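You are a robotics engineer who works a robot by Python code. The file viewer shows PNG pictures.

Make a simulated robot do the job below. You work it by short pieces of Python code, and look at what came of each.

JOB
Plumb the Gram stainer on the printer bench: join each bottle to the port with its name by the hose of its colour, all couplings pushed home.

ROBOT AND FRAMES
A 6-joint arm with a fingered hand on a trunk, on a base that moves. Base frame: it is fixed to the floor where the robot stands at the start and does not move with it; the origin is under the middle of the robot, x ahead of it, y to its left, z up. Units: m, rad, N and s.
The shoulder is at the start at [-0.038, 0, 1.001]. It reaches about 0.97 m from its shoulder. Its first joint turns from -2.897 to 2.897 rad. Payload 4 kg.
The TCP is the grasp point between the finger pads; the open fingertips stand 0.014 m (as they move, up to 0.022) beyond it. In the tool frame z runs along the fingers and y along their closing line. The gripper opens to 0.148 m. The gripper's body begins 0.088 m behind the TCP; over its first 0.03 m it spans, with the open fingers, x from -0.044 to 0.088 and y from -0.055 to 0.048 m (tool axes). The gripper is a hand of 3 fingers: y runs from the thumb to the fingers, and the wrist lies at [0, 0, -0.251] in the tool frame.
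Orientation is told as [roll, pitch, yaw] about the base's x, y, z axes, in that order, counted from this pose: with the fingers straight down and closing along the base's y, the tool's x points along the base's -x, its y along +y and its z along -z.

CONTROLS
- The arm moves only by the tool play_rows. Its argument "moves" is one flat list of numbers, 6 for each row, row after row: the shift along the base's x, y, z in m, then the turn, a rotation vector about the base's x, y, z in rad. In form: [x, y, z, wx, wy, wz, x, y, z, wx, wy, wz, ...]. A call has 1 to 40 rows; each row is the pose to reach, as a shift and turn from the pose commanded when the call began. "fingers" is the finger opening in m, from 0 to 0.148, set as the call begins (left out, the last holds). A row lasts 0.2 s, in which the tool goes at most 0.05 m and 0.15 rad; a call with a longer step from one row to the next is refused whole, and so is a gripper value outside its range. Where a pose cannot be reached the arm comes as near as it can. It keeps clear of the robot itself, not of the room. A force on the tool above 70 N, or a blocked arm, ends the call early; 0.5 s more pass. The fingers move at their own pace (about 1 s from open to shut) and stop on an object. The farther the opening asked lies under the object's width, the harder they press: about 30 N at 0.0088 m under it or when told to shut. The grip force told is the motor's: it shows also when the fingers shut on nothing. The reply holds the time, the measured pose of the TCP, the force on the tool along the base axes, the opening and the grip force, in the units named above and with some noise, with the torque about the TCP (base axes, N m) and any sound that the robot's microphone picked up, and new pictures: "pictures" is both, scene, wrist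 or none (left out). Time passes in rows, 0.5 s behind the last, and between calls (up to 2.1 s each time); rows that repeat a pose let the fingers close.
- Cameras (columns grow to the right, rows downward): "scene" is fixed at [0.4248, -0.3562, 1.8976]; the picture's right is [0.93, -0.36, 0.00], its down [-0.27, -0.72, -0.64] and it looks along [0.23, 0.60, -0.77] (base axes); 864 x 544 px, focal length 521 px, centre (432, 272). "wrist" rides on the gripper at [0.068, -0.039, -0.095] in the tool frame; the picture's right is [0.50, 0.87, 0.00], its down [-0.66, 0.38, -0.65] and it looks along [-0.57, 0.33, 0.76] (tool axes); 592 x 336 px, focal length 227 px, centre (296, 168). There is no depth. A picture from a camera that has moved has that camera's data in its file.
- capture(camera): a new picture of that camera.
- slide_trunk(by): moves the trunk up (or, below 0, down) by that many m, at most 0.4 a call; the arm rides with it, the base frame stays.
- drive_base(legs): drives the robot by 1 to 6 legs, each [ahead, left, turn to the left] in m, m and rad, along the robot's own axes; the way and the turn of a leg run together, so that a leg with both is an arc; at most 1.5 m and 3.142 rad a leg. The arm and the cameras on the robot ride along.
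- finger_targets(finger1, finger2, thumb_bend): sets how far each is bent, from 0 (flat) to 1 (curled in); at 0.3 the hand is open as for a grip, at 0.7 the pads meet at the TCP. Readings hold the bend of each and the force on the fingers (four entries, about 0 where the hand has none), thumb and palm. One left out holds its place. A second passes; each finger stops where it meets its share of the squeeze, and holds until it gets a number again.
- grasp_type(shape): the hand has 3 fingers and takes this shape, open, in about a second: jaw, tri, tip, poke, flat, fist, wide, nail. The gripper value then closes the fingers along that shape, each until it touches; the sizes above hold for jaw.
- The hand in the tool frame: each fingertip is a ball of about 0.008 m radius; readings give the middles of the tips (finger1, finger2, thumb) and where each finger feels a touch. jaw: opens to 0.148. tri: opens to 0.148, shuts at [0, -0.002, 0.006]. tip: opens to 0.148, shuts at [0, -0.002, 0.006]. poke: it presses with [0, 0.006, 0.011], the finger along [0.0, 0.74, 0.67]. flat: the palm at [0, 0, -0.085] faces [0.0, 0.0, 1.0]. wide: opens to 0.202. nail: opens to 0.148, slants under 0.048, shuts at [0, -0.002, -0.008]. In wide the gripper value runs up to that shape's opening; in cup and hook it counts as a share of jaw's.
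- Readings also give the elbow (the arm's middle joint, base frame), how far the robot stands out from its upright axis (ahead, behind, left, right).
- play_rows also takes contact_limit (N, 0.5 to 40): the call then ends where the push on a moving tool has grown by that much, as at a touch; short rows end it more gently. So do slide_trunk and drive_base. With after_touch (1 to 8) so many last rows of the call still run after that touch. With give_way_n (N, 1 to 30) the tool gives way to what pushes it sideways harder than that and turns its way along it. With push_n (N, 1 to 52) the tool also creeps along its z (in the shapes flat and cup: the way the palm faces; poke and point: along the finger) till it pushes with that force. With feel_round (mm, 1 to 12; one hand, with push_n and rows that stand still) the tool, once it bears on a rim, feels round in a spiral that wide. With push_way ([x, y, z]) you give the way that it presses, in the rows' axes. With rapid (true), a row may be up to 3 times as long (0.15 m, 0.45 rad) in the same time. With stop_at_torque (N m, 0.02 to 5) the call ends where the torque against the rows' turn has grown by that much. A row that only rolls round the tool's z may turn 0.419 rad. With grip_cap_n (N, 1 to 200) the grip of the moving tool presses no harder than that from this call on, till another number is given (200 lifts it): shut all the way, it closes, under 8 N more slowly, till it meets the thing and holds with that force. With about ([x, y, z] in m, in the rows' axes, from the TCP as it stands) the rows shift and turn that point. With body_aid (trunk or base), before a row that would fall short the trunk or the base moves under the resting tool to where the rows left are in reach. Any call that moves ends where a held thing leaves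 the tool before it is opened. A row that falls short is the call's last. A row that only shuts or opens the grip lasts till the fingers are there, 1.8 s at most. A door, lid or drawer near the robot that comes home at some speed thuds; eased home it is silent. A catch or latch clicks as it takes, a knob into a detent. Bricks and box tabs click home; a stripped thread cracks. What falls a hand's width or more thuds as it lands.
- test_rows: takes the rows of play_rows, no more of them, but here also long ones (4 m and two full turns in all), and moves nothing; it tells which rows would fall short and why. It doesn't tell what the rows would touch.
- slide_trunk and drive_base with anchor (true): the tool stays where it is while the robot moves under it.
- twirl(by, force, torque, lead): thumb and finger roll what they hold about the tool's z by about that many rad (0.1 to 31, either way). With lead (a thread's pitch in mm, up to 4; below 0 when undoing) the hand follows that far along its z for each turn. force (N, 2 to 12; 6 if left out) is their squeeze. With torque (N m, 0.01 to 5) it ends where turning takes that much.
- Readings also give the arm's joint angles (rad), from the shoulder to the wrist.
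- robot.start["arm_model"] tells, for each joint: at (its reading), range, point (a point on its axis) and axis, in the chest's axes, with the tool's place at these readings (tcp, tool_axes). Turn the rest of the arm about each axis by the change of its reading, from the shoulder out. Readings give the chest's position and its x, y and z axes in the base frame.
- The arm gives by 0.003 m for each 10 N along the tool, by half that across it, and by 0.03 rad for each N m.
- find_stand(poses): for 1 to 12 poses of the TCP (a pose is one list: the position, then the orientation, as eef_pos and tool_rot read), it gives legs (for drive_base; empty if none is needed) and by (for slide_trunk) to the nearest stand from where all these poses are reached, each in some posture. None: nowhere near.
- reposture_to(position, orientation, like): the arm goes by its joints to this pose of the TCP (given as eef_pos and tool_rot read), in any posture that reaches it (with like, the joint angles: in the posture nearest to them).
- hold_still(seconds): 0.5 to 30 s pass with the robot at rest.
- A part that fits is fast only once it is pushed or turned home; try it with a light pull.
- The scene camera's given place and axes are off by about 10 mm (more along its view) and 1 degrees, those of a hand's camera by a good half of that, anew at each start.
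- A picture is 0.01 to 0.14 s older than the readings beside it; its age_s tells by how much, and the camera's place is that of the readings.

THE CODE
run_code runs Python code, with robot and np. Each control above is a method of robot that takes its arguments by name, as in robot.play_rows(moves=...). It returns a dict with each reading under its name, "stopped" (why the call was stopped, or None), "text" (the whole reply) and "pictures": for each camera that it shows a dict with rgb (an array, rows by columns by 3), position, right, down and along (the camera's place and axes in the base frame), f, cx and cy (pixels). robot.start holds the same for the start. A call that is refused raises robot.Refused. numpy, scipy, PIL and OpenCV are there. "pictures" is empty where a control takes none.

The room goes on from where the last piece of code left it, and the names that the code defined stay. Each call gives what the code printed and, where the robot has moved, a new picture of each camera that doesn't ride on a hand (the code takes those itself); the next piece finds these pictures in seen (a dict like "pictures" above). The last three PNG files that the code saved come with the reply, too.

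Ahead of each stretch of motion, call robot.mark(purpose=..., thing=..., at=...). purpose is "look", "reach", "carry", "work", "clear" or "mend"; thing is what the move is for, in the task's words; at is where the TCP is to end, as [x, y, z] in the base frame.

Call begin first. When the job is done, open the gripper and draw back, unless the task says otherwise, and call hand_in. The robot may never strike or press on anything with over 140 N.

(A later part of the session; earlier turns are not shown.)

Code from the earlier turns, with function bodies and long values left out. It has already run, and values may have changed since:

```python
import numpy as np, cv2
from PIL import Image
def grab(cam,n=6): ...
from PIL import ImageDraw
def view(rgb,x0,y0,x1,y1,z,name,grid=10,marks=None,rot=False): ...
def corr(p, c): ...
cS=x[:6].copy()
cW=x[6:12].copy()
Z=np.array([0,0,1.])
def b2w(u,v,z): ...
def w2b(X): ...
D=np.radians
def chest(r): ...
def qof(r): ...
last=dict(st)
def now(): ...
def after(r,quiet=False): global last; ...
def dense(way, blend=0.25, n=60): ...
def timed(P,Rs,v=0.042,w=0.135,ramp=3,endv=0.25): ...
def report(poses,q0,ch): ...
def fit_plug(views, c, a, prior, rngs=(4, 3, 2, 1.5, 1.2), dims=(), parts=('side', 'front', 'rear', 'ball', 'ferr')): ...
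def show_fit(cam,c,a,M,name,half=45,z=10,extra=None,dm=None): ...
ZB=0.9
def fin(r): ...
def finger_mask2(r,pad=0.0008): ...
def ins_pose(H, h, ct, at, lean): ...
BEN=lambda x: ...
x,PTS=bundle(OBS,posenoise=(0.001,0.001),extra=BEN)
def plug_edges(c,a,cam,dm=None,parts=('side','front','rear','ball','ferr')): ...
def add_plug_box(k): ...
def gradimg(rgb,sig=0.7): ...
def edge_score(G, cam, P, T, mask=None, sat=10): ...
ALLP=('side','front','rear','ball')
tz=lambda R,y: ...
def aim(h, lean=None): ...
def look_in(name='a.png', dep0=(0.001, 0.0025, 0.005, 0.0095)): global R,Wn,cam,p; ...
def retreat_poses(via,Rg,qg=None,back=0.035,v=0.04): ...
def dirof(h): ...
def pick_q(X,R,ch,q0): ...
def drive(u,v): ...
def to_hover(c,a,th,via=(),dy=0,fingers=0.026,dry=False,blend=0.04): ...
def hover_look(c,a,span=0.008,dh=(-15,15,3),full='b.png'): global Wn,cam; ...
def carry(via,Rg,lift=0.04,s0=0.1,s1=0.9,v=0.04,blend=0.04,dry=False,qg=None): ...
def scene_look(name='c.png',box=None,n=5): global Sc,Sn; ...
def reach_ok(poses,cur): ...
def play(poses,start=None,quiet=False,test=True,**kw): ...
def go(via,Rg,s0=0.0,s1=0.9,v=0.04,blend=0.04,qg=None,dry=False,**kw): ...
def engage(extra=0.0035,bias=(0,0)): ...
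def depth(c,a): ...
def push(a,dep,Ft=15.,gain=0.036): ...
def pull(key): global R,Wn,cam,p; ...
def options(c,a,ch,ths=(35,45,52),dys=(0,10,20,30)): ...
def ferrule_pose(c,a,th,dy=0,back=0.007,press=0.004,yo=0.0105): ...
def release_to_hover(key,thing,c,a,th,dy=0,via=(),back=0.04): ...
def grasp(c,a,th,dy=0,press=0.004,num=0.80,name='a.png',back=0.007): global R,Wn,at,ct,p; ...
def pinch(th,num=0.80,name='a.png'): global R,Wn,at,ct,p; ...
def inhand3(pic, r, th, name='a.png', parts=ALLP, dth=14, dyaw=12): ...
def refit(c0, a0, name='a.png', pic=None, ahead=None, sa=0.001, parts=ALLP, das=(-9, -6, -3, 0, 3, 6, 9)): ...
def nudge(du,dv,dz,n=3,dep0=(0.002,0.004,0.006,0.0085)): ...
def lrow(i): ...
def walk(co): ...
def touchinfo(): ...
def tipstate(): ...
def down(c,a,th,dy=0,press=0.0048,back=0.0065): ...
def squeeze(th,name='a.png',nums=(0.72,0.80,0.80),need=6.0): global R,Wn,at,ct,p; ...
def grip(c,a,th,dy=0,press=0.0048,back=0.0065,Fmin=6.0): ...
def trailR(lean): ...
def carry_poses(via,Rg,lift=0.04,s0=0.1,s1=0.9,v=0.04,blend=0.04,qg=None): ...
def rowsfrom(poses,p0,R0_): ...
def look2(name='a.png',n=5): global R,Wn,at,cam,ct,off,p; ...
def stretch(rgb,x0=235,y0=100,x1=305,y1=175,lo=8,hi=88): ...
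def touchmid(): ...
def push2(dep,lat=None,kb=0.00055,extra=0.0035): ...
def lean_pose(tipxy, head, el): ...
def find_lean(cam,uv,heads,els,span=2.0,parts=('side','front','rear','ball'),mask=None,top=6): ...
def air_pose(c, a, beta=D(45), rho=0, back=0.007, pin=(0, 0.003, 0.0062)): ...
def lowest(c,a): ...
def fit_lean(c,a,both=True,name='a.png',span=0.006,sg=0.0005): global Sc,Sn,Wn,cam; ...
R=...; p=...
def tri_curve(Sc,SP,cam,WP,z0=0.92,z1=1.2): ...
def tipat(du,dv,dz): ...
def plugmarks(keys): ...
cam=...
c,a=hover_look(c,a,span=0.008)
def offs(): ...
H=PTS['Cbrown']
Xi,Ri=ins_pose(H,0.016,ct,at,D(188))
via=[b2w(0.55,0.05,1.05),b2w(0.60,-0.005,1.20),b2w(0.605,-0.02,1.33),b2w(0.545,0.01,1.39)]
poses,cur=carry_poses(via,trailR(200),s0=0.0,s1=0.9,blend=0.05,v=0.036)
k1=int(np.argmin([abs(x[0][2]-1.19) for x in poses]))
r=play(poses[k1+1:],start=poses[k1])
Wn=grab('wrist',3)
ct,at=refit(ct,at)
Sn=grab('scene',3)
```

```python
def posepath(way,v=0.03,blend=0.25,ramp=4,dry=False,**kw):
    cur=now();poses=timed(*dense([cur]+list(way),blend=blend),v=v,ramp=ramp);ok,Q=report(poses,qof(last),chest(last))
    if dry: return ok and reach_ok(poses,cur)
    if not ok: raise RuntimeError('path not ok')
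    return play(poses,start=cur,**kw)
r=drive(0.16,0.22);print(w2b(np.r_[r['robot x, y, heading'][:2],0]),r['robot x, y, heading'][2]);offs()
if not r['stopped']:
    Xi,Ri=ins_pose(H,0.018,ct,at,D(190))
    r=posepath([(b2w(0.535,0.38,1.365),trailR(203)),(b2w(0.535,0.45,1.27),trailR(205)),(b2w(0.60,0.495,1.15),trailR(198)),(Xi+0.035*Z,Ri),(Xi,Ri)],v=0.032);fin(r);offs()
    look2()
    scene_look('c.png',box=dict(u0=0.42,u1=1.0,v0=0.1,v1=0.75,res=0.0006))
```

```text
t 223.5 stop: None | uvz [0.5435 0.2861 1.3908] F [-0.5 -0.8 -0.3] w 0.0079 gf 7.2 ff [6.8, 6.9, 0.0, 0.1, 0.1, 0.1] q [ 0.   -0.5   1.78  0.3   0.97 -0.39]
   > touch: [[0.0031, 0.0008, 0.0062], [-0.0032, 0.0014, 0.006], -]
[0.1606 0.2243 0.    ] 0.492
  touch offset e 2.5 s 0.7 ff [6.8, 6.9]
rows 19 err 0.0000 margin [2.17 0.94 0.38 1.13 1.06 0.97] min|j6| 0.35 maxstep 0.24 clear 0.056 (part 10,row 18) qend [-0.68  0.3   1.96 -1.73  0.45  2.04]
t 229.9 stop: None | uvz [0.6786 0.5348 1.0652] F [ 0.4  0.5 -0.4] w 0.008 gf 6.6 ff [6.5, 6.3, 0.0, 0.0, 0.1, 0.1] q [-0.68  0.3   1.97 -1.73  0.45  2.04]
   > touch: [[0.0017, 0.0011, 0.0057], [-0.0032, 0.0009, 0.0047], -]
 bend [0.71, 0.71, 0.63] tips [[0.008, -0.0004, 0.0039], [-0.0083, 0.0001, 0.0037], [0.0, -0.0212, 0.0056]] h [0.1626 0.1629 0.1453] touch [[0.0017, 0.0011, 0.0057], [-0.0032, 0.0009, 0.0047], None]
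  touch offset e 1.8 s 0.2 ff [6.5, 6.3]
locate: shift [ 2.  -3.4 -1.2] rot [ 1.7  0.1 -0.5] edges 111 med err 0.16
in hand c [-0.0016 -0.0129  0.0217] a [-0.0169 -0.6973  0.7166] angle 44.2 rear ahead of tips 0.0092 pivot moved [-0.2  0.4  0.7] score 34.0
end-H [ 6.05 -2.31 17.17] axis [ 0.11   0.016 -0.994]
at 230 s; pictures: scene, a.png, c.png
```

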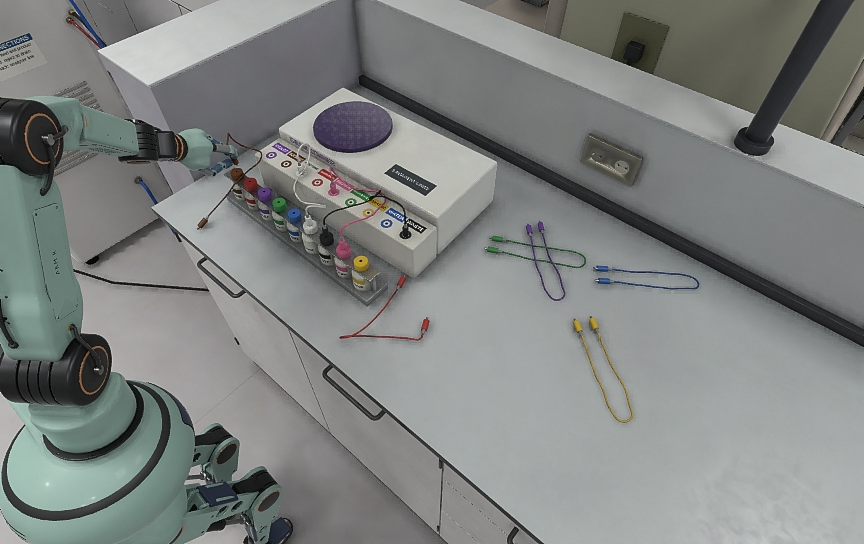

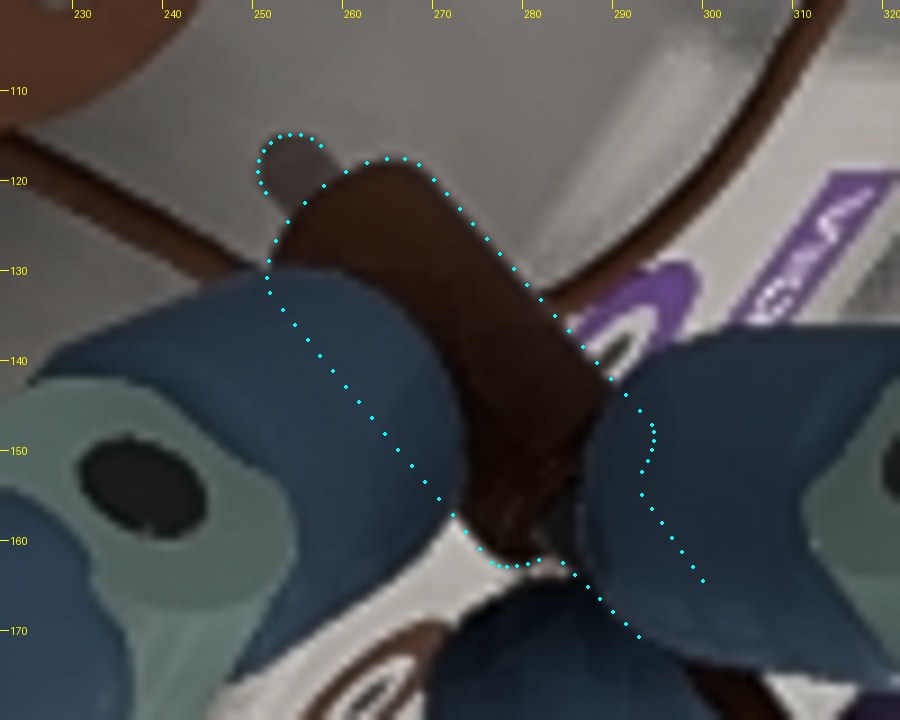

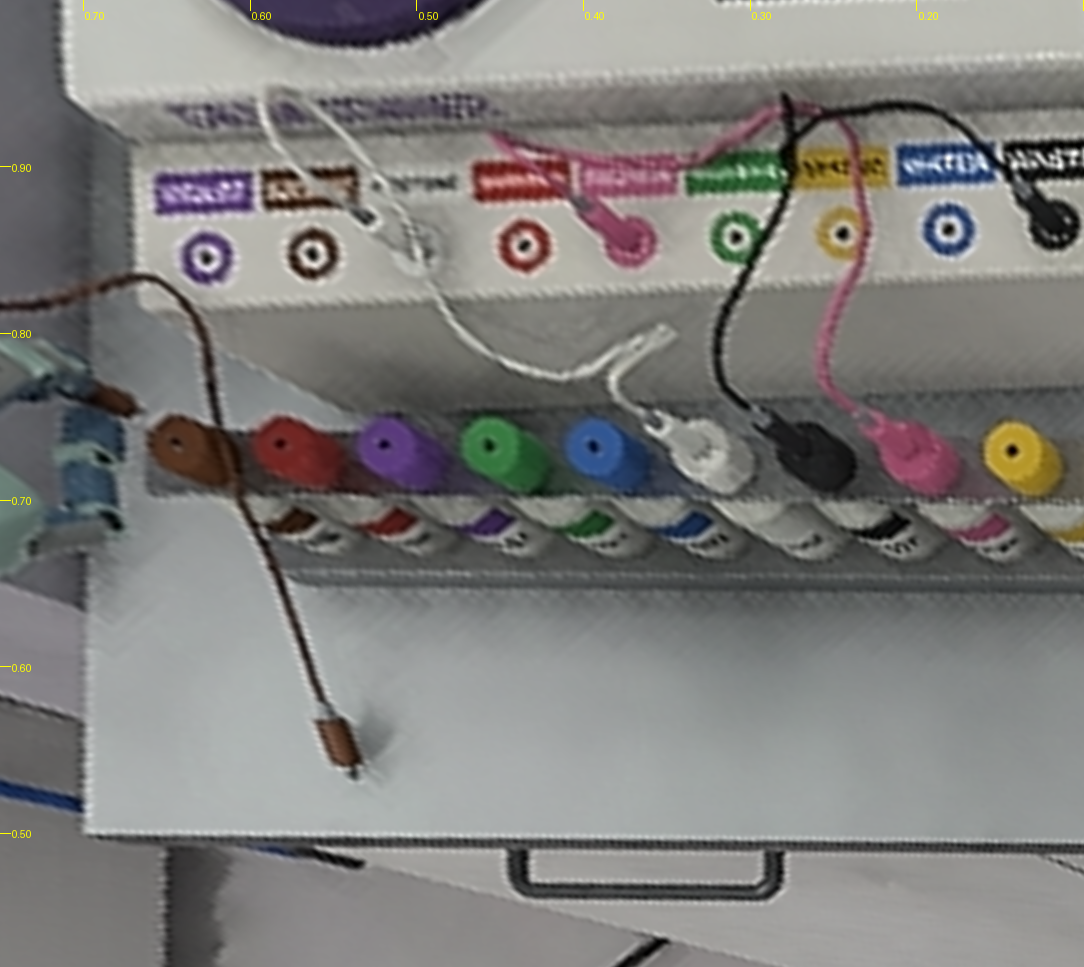

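```python
def show_loc(name='b.png',box=(100,0,400,200),z=4.5):
    g=(255*(Wn['rgb']/255.)**0.7).astype(np.uint8);x0,y0,x1,y1=box
    im=Image.fromarray(g).crop(box).resize((int((x1-x0)*z),int((y1-y0)*z)),Image.BICUBIC);d=ImageDraw.Draw(im)
    for m in cam['marks']: u_,v_=(m[0]-x0)*z,(m[1]-y0)*z;d.ellipse([u_-1,v_-1,u_+1,v_+1],fill=(0,255,255))
    im.save(name)
show_loc(box=(120,60,380,260))
```

```text
at 230 s; pictures: b.png
```

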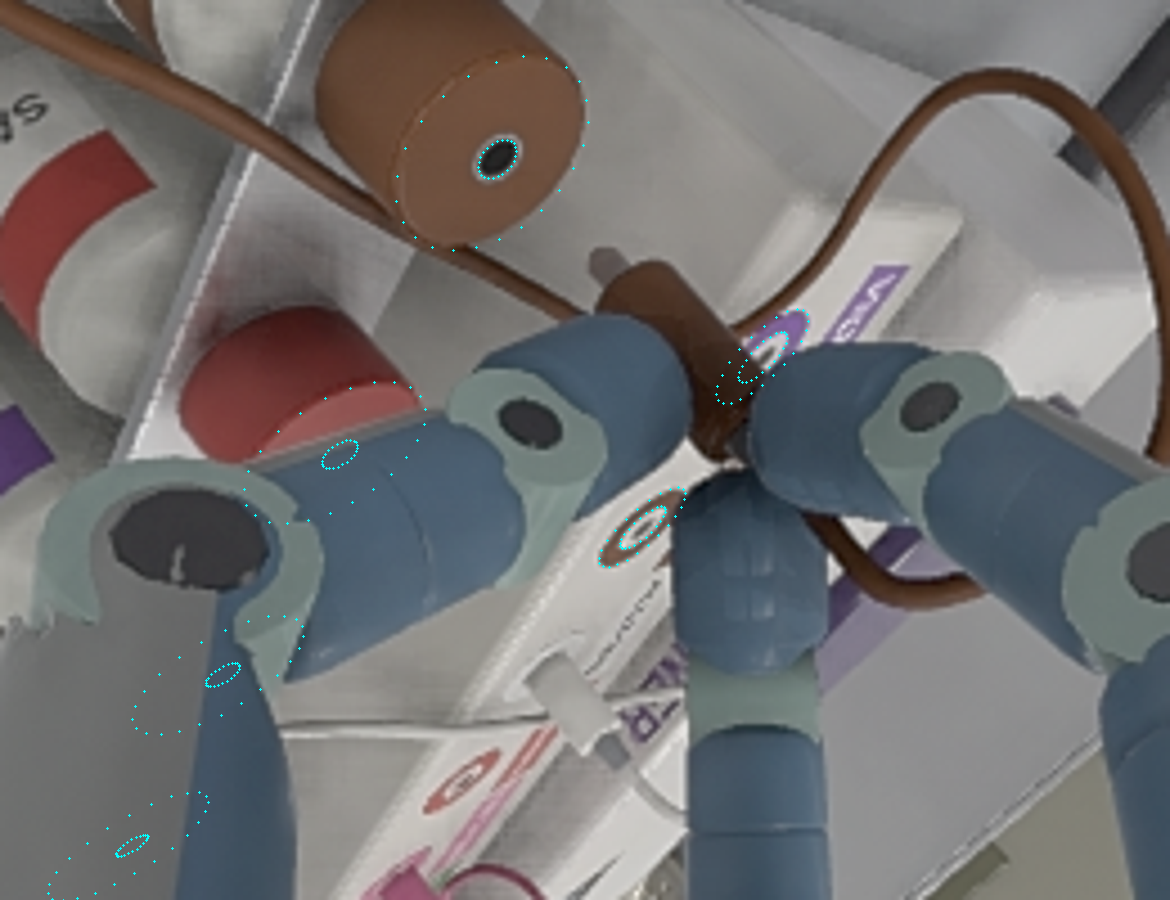

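```python
robot.mark(purpose='work',thing='push the brown coupling into the IODINE bottle',at=aim(-0.0085)[0].tolist())
c,a=engage();touchinfo();offs()
```

```text
t 231.5 stop: None | uvz [0.6776 0.5376 1.0451] F [-0.5 -0.1  4.3] w 0.0092 gf 7.6 ff [7.6, 7.2, 0.0, 0.0, 0.0, 0.0] q [-0.67  0.33  1.91 -1.44  0.41  1.76]
   > touch: [[0.0039, 0.0023, 0.006], [-0.0027, 0.0016, 0.0059], -]
 bend [0.71, 0.71, 0.63] tips [[0.008, 0.0022, 0.0052], [-0.0077, 0.0015, 0.004], [0.0, -0.0212, 0.0056]] h [0.1431 0.1432 0.1262] touch [[0.0039, 0.0023, 0.006], [-0.0027, 0.0016, 0.0059], None]
locate: shift [ 0.8 -2.7 -0.6] rot [ 0.6  0.  -0.2] edges 63 med err 0.28
in socket: end-H [ 0.07 -0.01 -1.93] axis [ 0.043 -0.04  -0.998] by tips [ 0.063 -0.037 -0.997] tips height 0.0412 score 24.5
  tips [-2.7  1.6 41.2] touch [-1.8  2.2 40.3] F [-0.5 -0.1  4.3] torque about hole [ 0.006 -0.013  0.001]
  touch offset e 1.0 s 0.9 ff [7.6, 7.2]
at 232 s; pictures: scene, a.png
```

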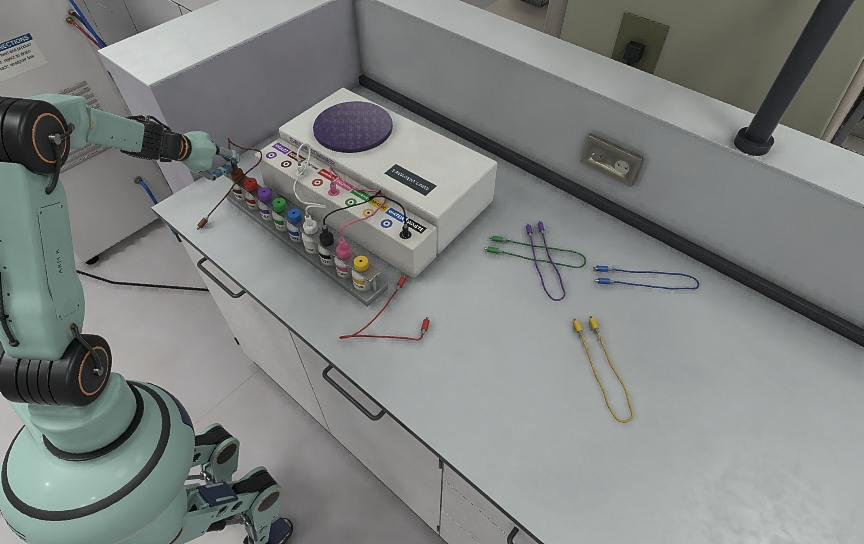

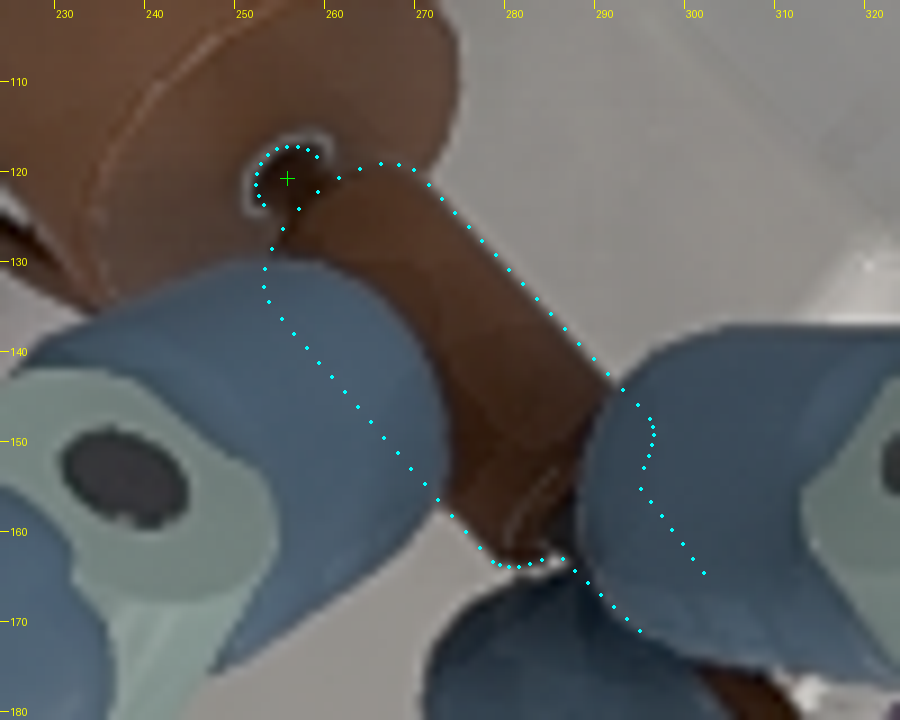

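```python
sn,c,a=push2(0.002,lat=(0.8,-0.9));print(sn)
```

```text
d [ 0.8 -0.9  0. ] back 6.7 down 18.8
t 233.1 stop: None | uvz [0.6703 0.5346 1.0322] F [-1.4  0.8 20. ] w 0.0143 gf 12.8 ff [12.6, 13.4, 0.0, 0.0, 0.1, 0.0] q [-0.67  0.34  1.95 -1.58  0.41  1.91]
   > touch: [[0.0054, 0.0073, 0.0102], [-0.0048, 0.0055, 0.0121], -]
   > heard: snap
 bend [0.69, 0.7, 0.63] tips [[0.0076, 0.0074, 0.0046], [-0.008, 0.0071, 0.0039], [0.0, -0.0212, 0.0056]] h [0.1344 0.1344 0.1132] touch [[0.0054, 0.0073, 0.0102], [-0.0048, 0.0055, 0.0121], None]
locate: shift [ 1.7 -1.4  0.4] rot [ 1.3 -0.7  0.1] edges 111 med err 0.22
in socket: end-H [ 1.53  0.17 -8.94] axis [ 0.117 -0.013 -0.993] by tips [ 0.153  0.001 -0.988] tips height 0.0335 score 26.8
  tips [-5.5 -0.  33.5] touch [-1.4  1.3 28. ] F [-1.4  0.8 20. ] torque about hole [-0.052  0.027 -0.033]
True
at 233 s; pictures: scene, a.png
```

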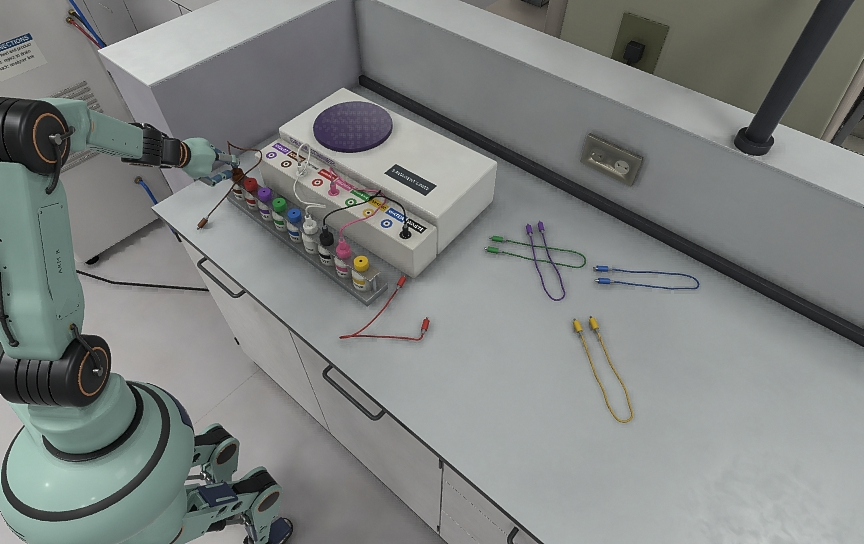

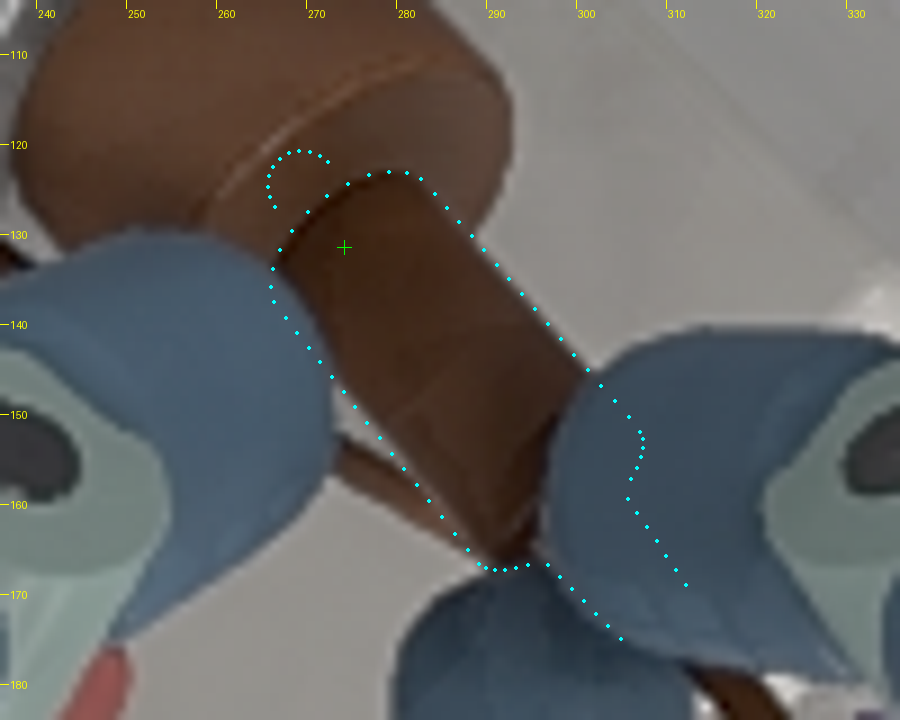

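```python
pull('Cbrown');touchinfo()
Sn=grab('scene',10);Sc=corr(Sn,cS)
c,a=find_lean(Sc,(202.5,222.5),np.arange(120,220,5),np.arange(0,61,5))
show_fit(Sc,c,a,None,'b.png',half=18,z=20)
```

```text
t 234.2 stop: None | uvz [0.6751 0.5361 1.0391] F [-1.3  1.2 -4.9] w 0.0075 gf 5.7 ff [5.4, 5.6, 0.1, 0.0, 0.1, 0.0] q [-0.67  0.33  1.92 -1.47  0.41  1.79]
   > touch: [[0.0026, 0.0028, 0.0082], [-0.0018, 0.0033, 0.0102], -]
 bend [0.71, 0.71, 0.63] tips [[0.0069, 0.0005, 0.0039], [-0.006, 0.0017, 0.0044], [0.0, -0.0212, 0.0056]] h [0.1368 0.1371 0.1203] touch [[0.0026, 0.0028, 0.0082], [-0.0018, 0.0033, 0.0102], None]
locate: shift [ 1.5 -2.1  0.5] rot [ 0.8 -0.7  0.2] edges 53 med err 0.34
  tips [-5.4  0.8 36.2] touch [-0.6  1.6 33.9] F [-1.3  1.2 -4.9] torque about hole [-0.028 -0.058 -0.001]
0.98 el 35 head 165 [0.5535 0.5392 0.9137]
0.97 el 40 head 165 [0.5522 0.5382 0.915 ]
0.97 el 5 head 200 [0.5542 0.5451 0.9079]
0.97 el 30 head 170 [0.5536 0.5399 0.9123]
0.97 el 35 head 170 [0.5527 0.5397 0.9137]
0.97 el 10 head 195 [0.5547 0.5436 0.9089]
at 234 s; pictures: scene, a.png, b.png
```

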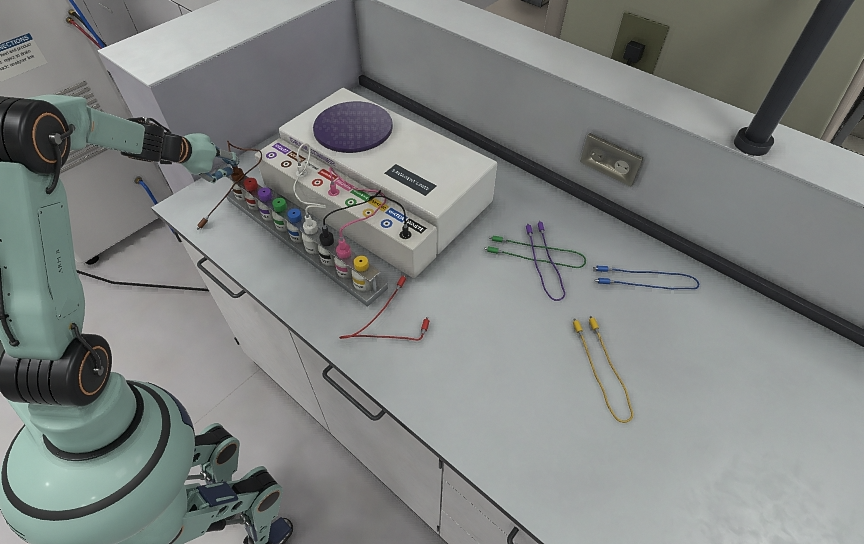

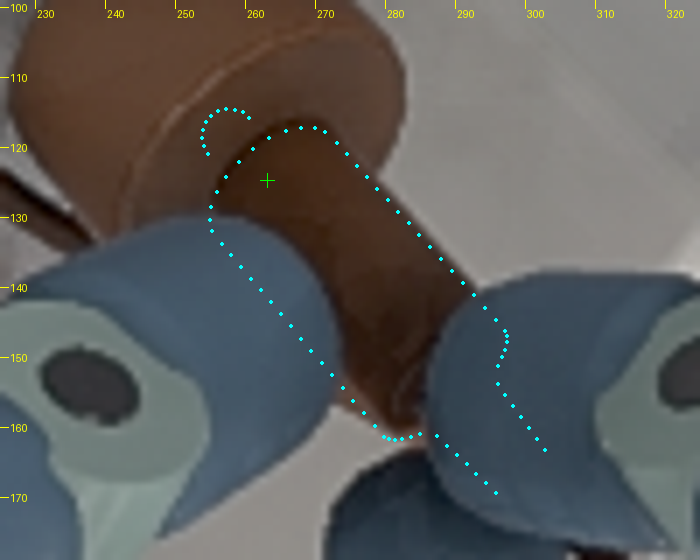

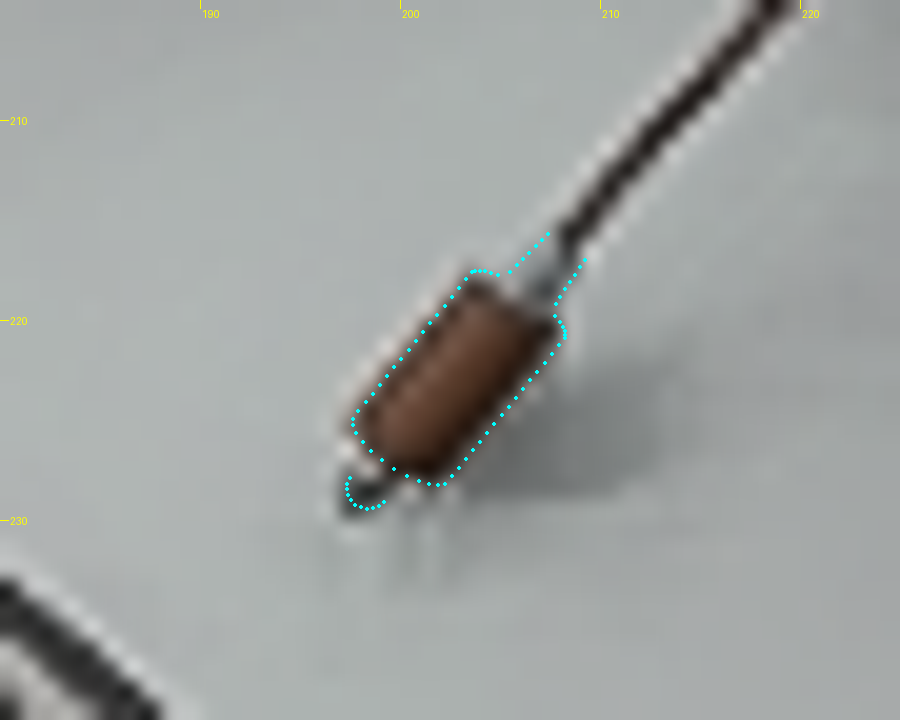

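```python
def to_air_hover(c,a,thing,via,rho=0,beta=D(46),dist=0.045,dry=False):
    Xg,Rg=air_pose(c,a,beta=beta,rho=rho);Xh=Xg-dist*Rg[:,2]
    poses=retreat_poses(list(via)+[Xh-0.025*Rg[:,2],Xh],Rg,back=0.04);ok,Q=report(poses[3:]+[(Xg,Rg)],qof(last),chest(last))
    if dry: return reach_ok(poses,(p,R))
    if not ok: raise RuntimeError('path')
    robot.mark(purpose='reach',thing=thing,at=Xg.tolist())
    return play(poses,start=(p,R),fingers=0.026)
zc,a=lean_pose(None,170,D(30));c=b2w(0.5536,0.540,ZB+zc)
r=to_air_hover(c,a,'free coupling of the brown hose',[b2w(0.59,0.535,1.055)],rho=D(-5))
c,a=fit_lean(c,a,span=0.008)
```

```text
rows 12 err 0.0000 margin [2.08 1.43 0.55 1.5  0.88 1.29] min|j6| 0.45 maxstep 0.27 clear 0.032 (part 3,row 11) qend [-0.53  0.63  1.52  0.16  1.02  0.57]
t 237.4 stop: None | uvz [0.5778 0.5335 0.9751] F [-0.8  0.4 -0.9] w 0.0259 gf 0.1 ff [0.0, 0.0, 0.1, 0.1, 0.0, 0.1] q [-0.52  0.57  1.47  0.15  1.12  0.58]
uvz [0.5514 0.5437 0.9118] head 171.0 el 27.8 gap -0.0001
at 237 s; pictures: scene, a.png, b.png
```

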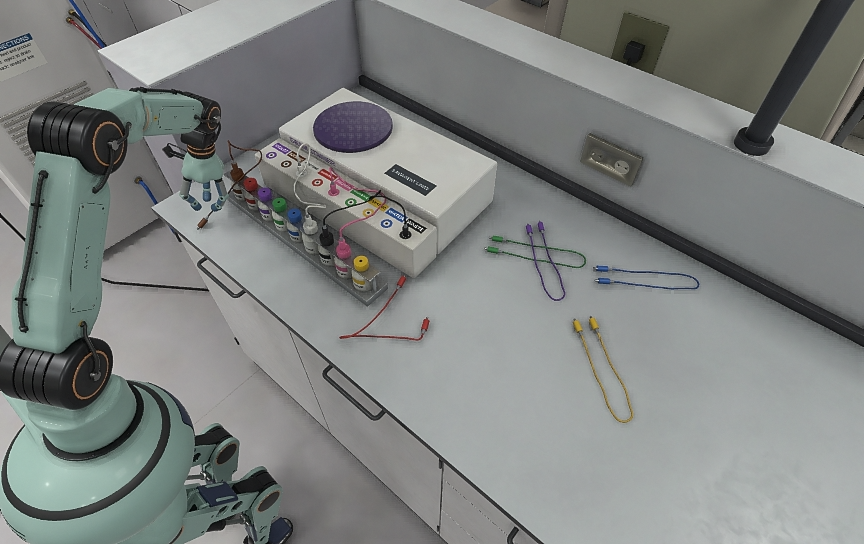

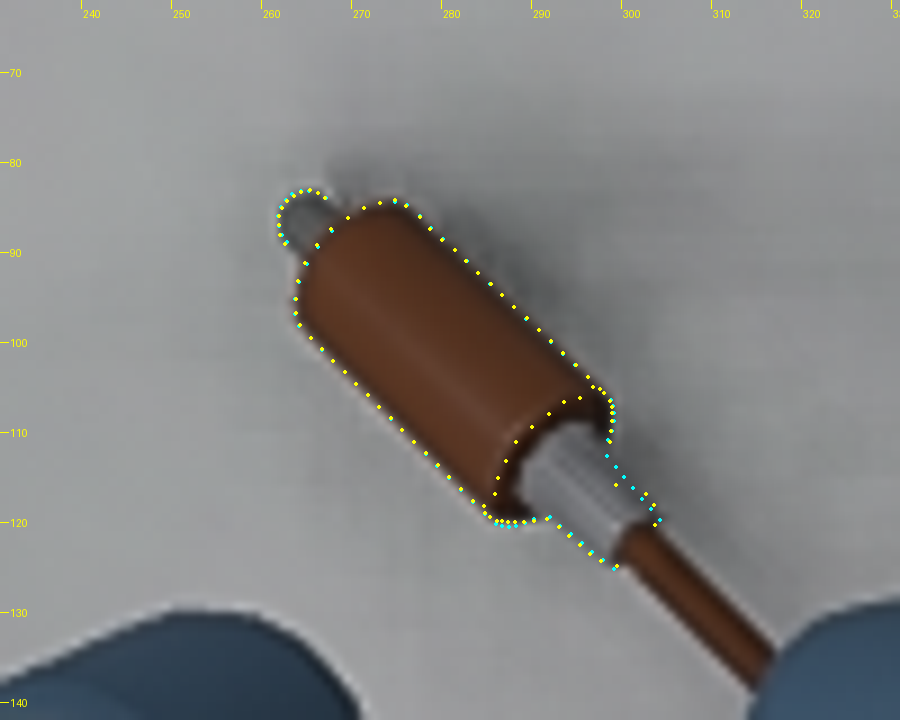

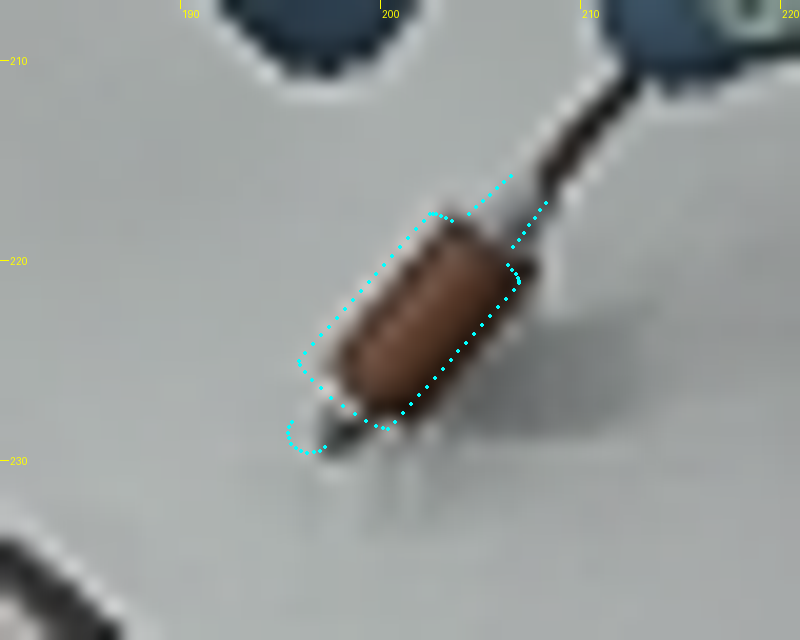

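```python
PIN_AIR=(0,0.0036,0.0068)
def air_down(c,a,rho=0,beta=D(46),back=0.0056):
    global Wn,cam,p,R
    Xg,Rg=air_pose(c,a,beta=beta,rho=rho,back=back,pin=PIN_AIR);cur=now()
    poses=timed(*dense([cur,(Xg-0.014*Rg[:,2]+0.003*Rg[:,1],Rg),(Xg,Rg)],blend=0.1),v=0.016,ramp=2,endv=0.3);ok,Q=report(poses,qof(last),chest(last))
    if not ok: raise RuntimeError('path')
    r=play(poses,start=cur);fin(r)
    Wn=grab('wrist',4);cam=corr(Wn,cW);a0=a
    c,a,_,M=fit_plug([(cam,finger_mask2(last))],c,a,lambda c_,a_:np.r_[lowest(c_,a_)/0.001,(a_-a0)/0.05],rngs=(4,3,2,1.5,1.2),parts=ALLP+('rim','ferr'))
    show_fit(cam,c,a,M[0],'a.png',half=40,z=9);p,R=now();e=R.T@(c-(0.0125+back)*a-p)-PIN_AIR;print('ferrule error in tool (mm)',(e*1e3).round(1),R.T@a)
    return c,a,e
c,a,e=air_down(c,a,rho=D(-5))
if np.linalg.norm(e)<0.0015 and max(last['finger forces'])<1: squeeze(D(45),name='b.png');offs()
```

```text
rows 5 err 0.0000 margin [2.33 1.41 1.07 2.68 0.89 2.43] min|j6| 1.06 maxstep 0.03 clear 0.030 (part 3,row 4) qend [-0.53  0.65  1.49  0.18  1.06  0.54]
t 238.9 stop: None | uvz [0.5643 0.5411 0.9266] F [-0.2  0.2 -0.9] w 0.0259 gf 0.1 ff [0.0, 0.0, 0.0, 0.1, 0.0, 0.1] q [-0.53  0.65  1.5   0.18  1.06  0.55]
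 bend [0.63, 0.63, 0.63] tips [[0.0177, 0.0108, 0.0058], [-0.0175, 0.0106, 0.0057], [0.0, -0.0212, 0.0056]] h [0.0194 0.017  0.0271] touch None
ferrule error in tool (mm) [ 0.5  0.1 -0.5] [-0.003  -0.7122  0.702 ]
t 240.1 stop: None | uvz [0.5654 0.5403 0.9269] F [ 0.4 -0.1 -0.1] w 0.0102 gf 11.0 ff [10.1, 9.1, 0.0, 0.0, 1.9, 0.0] q [-0.53  0.65  1.5   0.18  1.06  0.55]
   > touch: [[0.0026, -0.0008, 0.0032], [-0.0023, -0.001, 0.0043], [0.0001, -0.0164, 0.0102]]
 bend [0.7, 0.71, 0.63] tips [[0.0079, 0.0023, 0.0052], [-0.0063, 0.0007, 0.0053], [0.0001, -0.0223, 0.0063]] h [0.0218 0.0211 0.027 ] touch [[0.0026, -0.0008, 0.0032], [-0.0023, -0.001, 0.0043], [0.0001, -0.0164, 0.0102]]
in hand c [-0.0004 -0.0141  0.017 ] a [ 0.0064 -0.5331  0.846 ] angle 32.2 rear ahead of tips 0.0058 axis off [-0.0013 -0.0059 -0.0037] edges 42.0 end [-0.0002 -0.0259  0.0356]
  touch offset e -2.8 s 0.6 ff [10.1, 9.1]
at 240 s; pictures: scene, a.png, b.png
```

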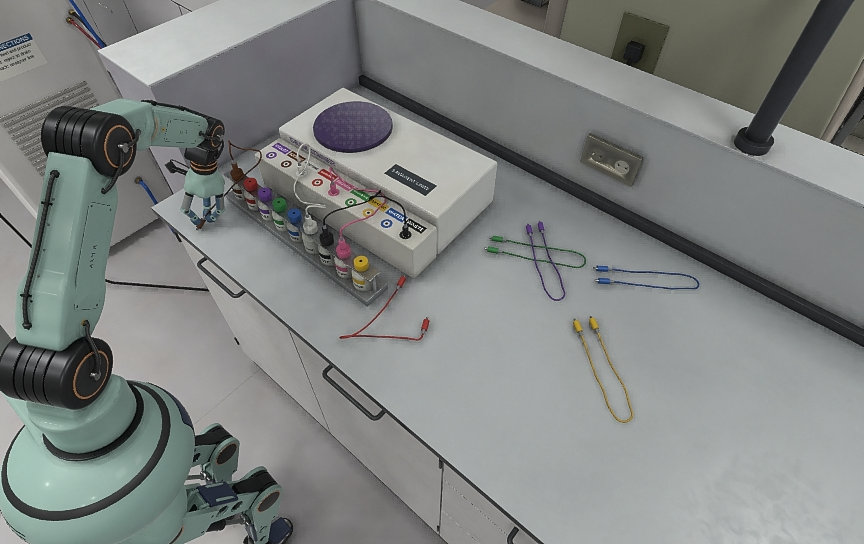

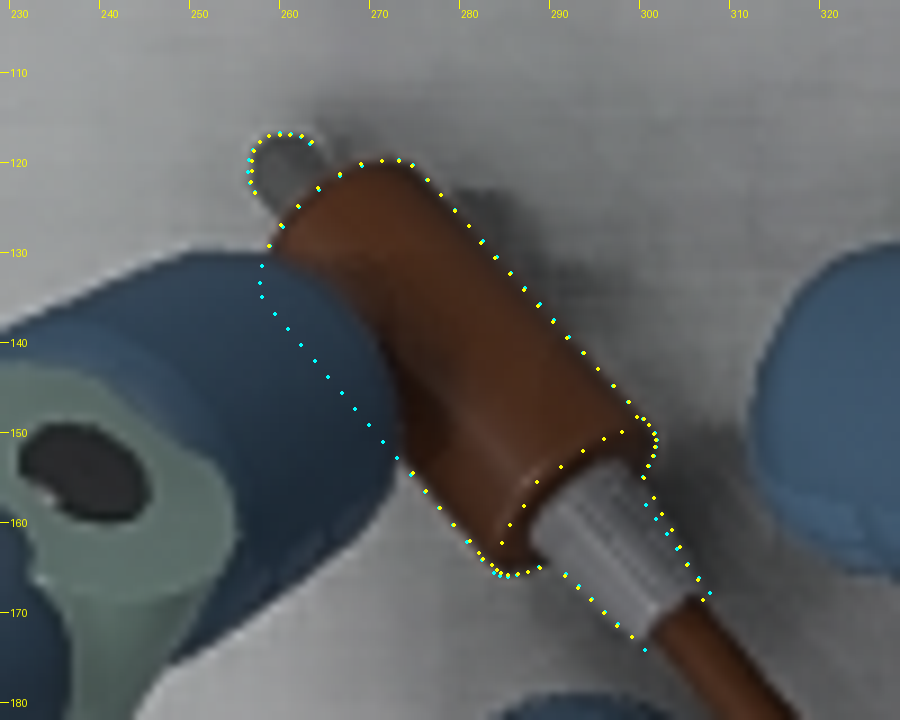

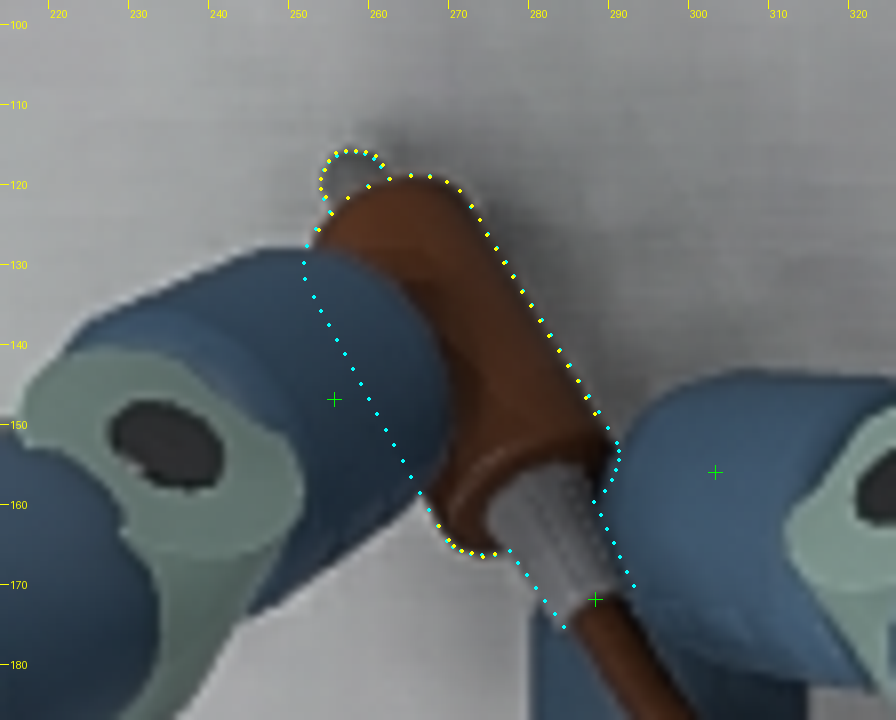

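```python
robot.mark(purpose='mend',thing='regrip the free coupling of the brown hose',at=now()[0].tolist())
r=after(robot.finger_targets(finger1=0.645,finger2=0.645));fin(r)
def refit_air(c,a,back,name='a.png',wide=False):
    global Wn,cam,p,R
    Wn=grab('wrist',4);cam=corr(Wn,cW);a0=a;mk=finger_mask2(last)
    if wide:
        G=gradimg(cam['rgb']);g=np.arange(-0.006,0.0061,0.0007);O=np.stack(np.meshgrid(g,g),-1).reshape(-1,2);O=np.c_[O,np.zeros(len(O))];best=None
        d=w2b(a);h0=np.degrees(np.arctan2(d[1],d[0]));e0=np.degrees(np.arcsin(-a[2]))
        for h in np.arange(-10,10.1,5):
            for el in np.arange(-12,12.1,4):
                zc,a1=lean_pose(None,h0+h,D(max(0,e0+el)));c1=np.r_[c[:2],ZB+zc];P,T,_=plug_edges(c1,a1,cam,parts=ALLP+('ferr',));s=edge_score(G,cam,P[None]+O[:,None],T[None],mk);i=s.argmax()
                if best is None or s[i]>best[0]: best=(s[i],c1+O[i],a1)
        c,a=best[1:];a0=a
    c,a,_,M=fit_plug([(cam,mk)],c,a,lambda c_,a_:np.r_[lowest(c_,a_)/0.0007,(a_-a0)/0.08],rngs=(3,2,1.5,1.2),parts=ALLP+('rim','ferr'))
    show_fit(cam,c,a,M[0],name,half=40,z=9);p,R=now();e=R.T@(c-(0.0125+back)*a-p)-PIN_AIR;d=w2b(a)
    print('head %.1f el %.1f'%(np.degrees(np.arctan2(d[1],d[0])),np.degrees(np.arcsin(-a[2]))),'ferrule error in tool (mm)',(e*1e3).round(1),R.T@a)
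    return c,a,e
PIN_AIR=(0,0.0059,0.0060)
c,a,e=refit_air(c,a,0.009,wide=True)
```

```text
t 241.3 stop: None | uvz [0.5658 0.5404 0.9264] F [ 0.3 -0.6  0. ] w 0.0207 gf 0.0 ff [0.1, 0.0, 0.1, 0.0, 0.0, 0.0] q [-0.53  0.65  1.5   0.18  1.06  0.55]
 bend [0.63, 0.64, 0.63] tips [[0.0173, 0.01, 0.0063], [-0.0159, 0.0097, 0.0055], [0.0, -0.0206, 0.0065]] h [0.0189 0.0173 0.0258] touch None
head 170.7 el 28.4 ferrule error in tool (mm) [ 0.2 -1.5 -2. ] [ 0.0039 -0.714   0.7001]
at 241 s; pictures: scene, a.png
```

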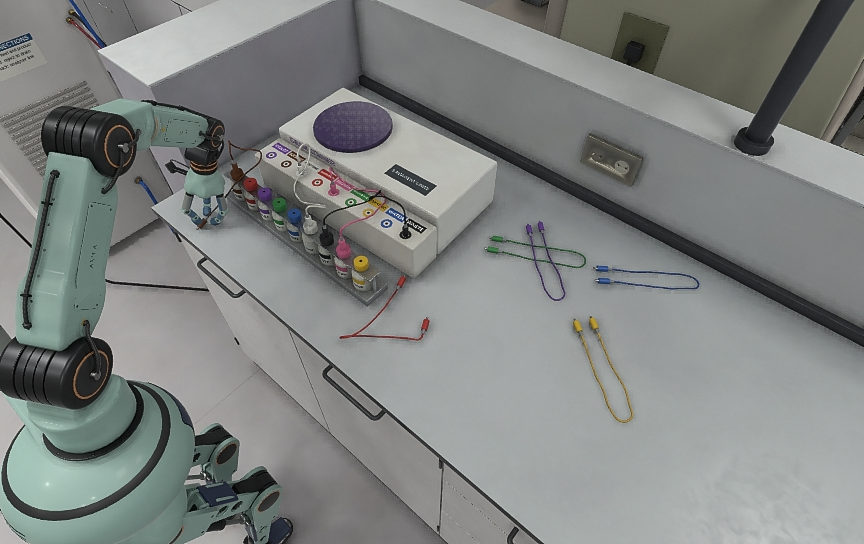

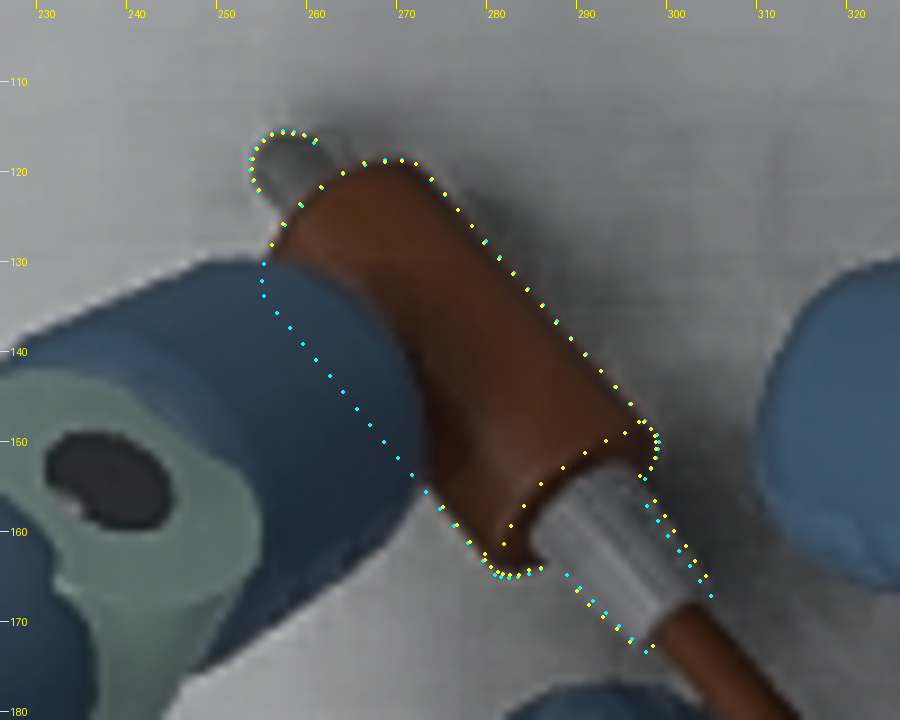

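```python
d=R@e
r=after(robot.play_rows(moves=np.r_[d,0,0,0].tolist()))
c,a,e=refit_air(c,a,0.009)
if np.linalg.norm(e)<0.0012: squeeze(D(45),name='b.png');offs()
```

```text
t 241.8 stop: None | uvz [0.5637 0.5416 0.9284] F [0.9 0.8 0. ] w 0.0202 gf 0.2 ff [0.0, 0.0, 0.0, 0.0, 0.1, 0.1] q [-0.54  0.64  1.5   0.18  1.07  0.55]
head 168.5 el 20.7 ferrule error in tool (mm) [-1.9  1.5  2.2] [ 0.0513 -0.7977  0.6008]
at 242 s; pictures: scene, a.png
```

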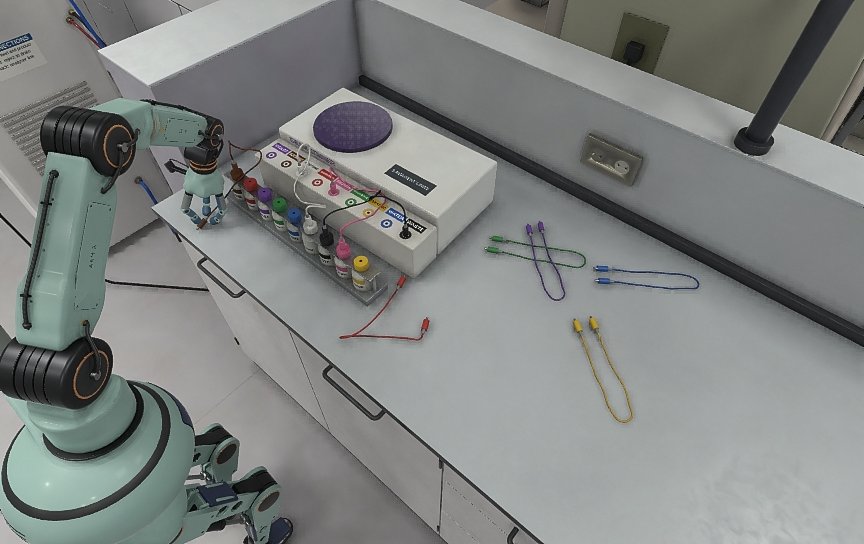

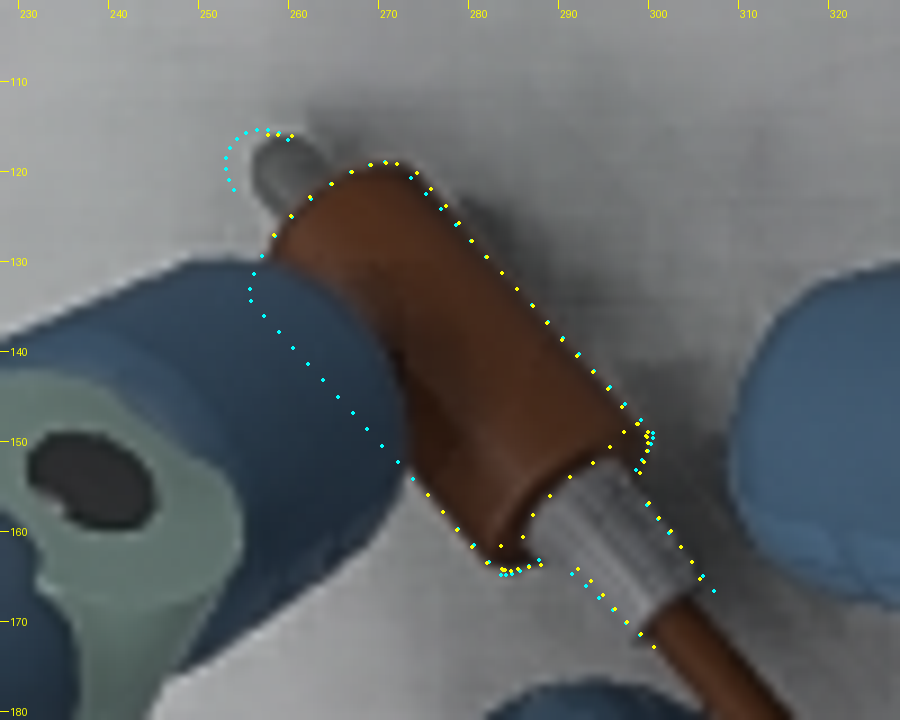

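```python
zc,a=lean_pose(None,170.7,D(28.2));c=np.r_[c[:2],ZB+zc]
c,a,e=refit_air(c,a,0.009,wide=True)
```

```text
head 170.6 el 27.2 ferrule error in tool (mm) [-0.7  0.1  0.1] [ 0.0075 -0.7277  0.6859]
at 242 s; pictures: a.png
```

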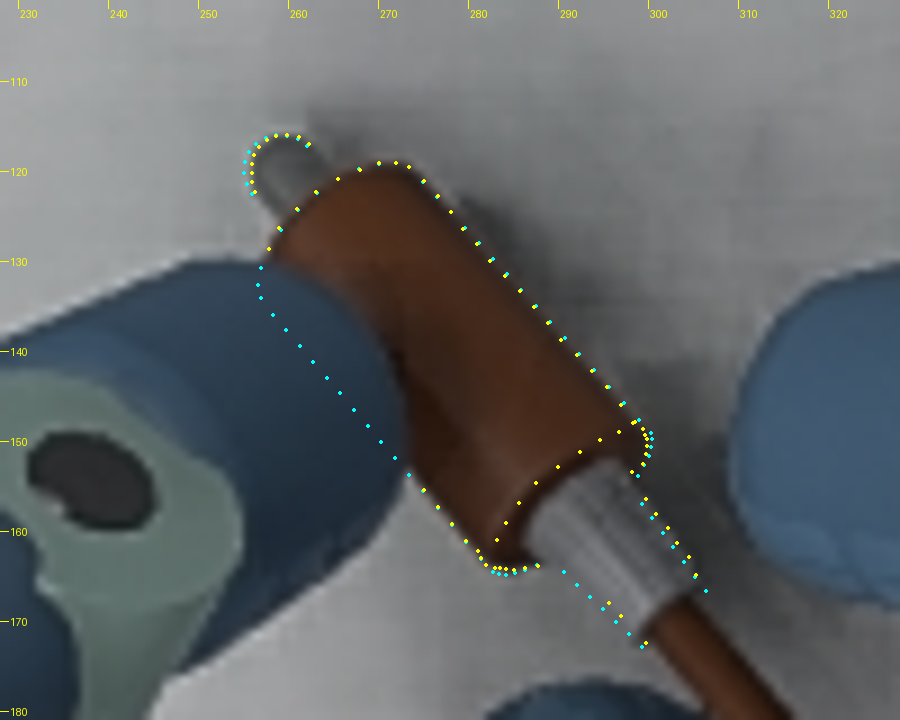

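```python
squeeze(D(45));offs()
```

```text
t 243.0 stop: None | uvz [0.5638 0.5415 0.9282] F [ 0.6 -0.5 -0.2] w 0.0102 gf 12.7 ff [12.7, 12.0, 0.0, 0.0, 0.1, 0.1] q [-0.54  0.64  1.5   0.18  1.07  0.55]
   > touch: [[0.0024, 0.0006, 0.0053], [-0.0028, 0.0013, 0.0066], -]
 bend [0.7, 0.7, 0.63] tips [[0.0078, 0.0026, 0.0063], [-0.0075, 0.0023, 0.0066], [0.0, -0.0206, 0.0065]] h [0.022  0.0207 0.0276] touch [[0.0024, 0.0006, 0.0053], [-0.0028, 0.0013, 0.0066], None]
in hand c [ 0.0002 -0.0131  0.0215] a [ 0.0345 -0.6709  0.7408] angle 42.2 rear ahead of tips 0.0091 axis off [-0.0007 -0.0011 -0.001 ] edges 42.8 end [ 0.0009 -0.0279  0.0378]
  touch offset e -1.4 s 0.7 ff [12.7, 12.0]
at 243 s; pictures: scene, a.png
```

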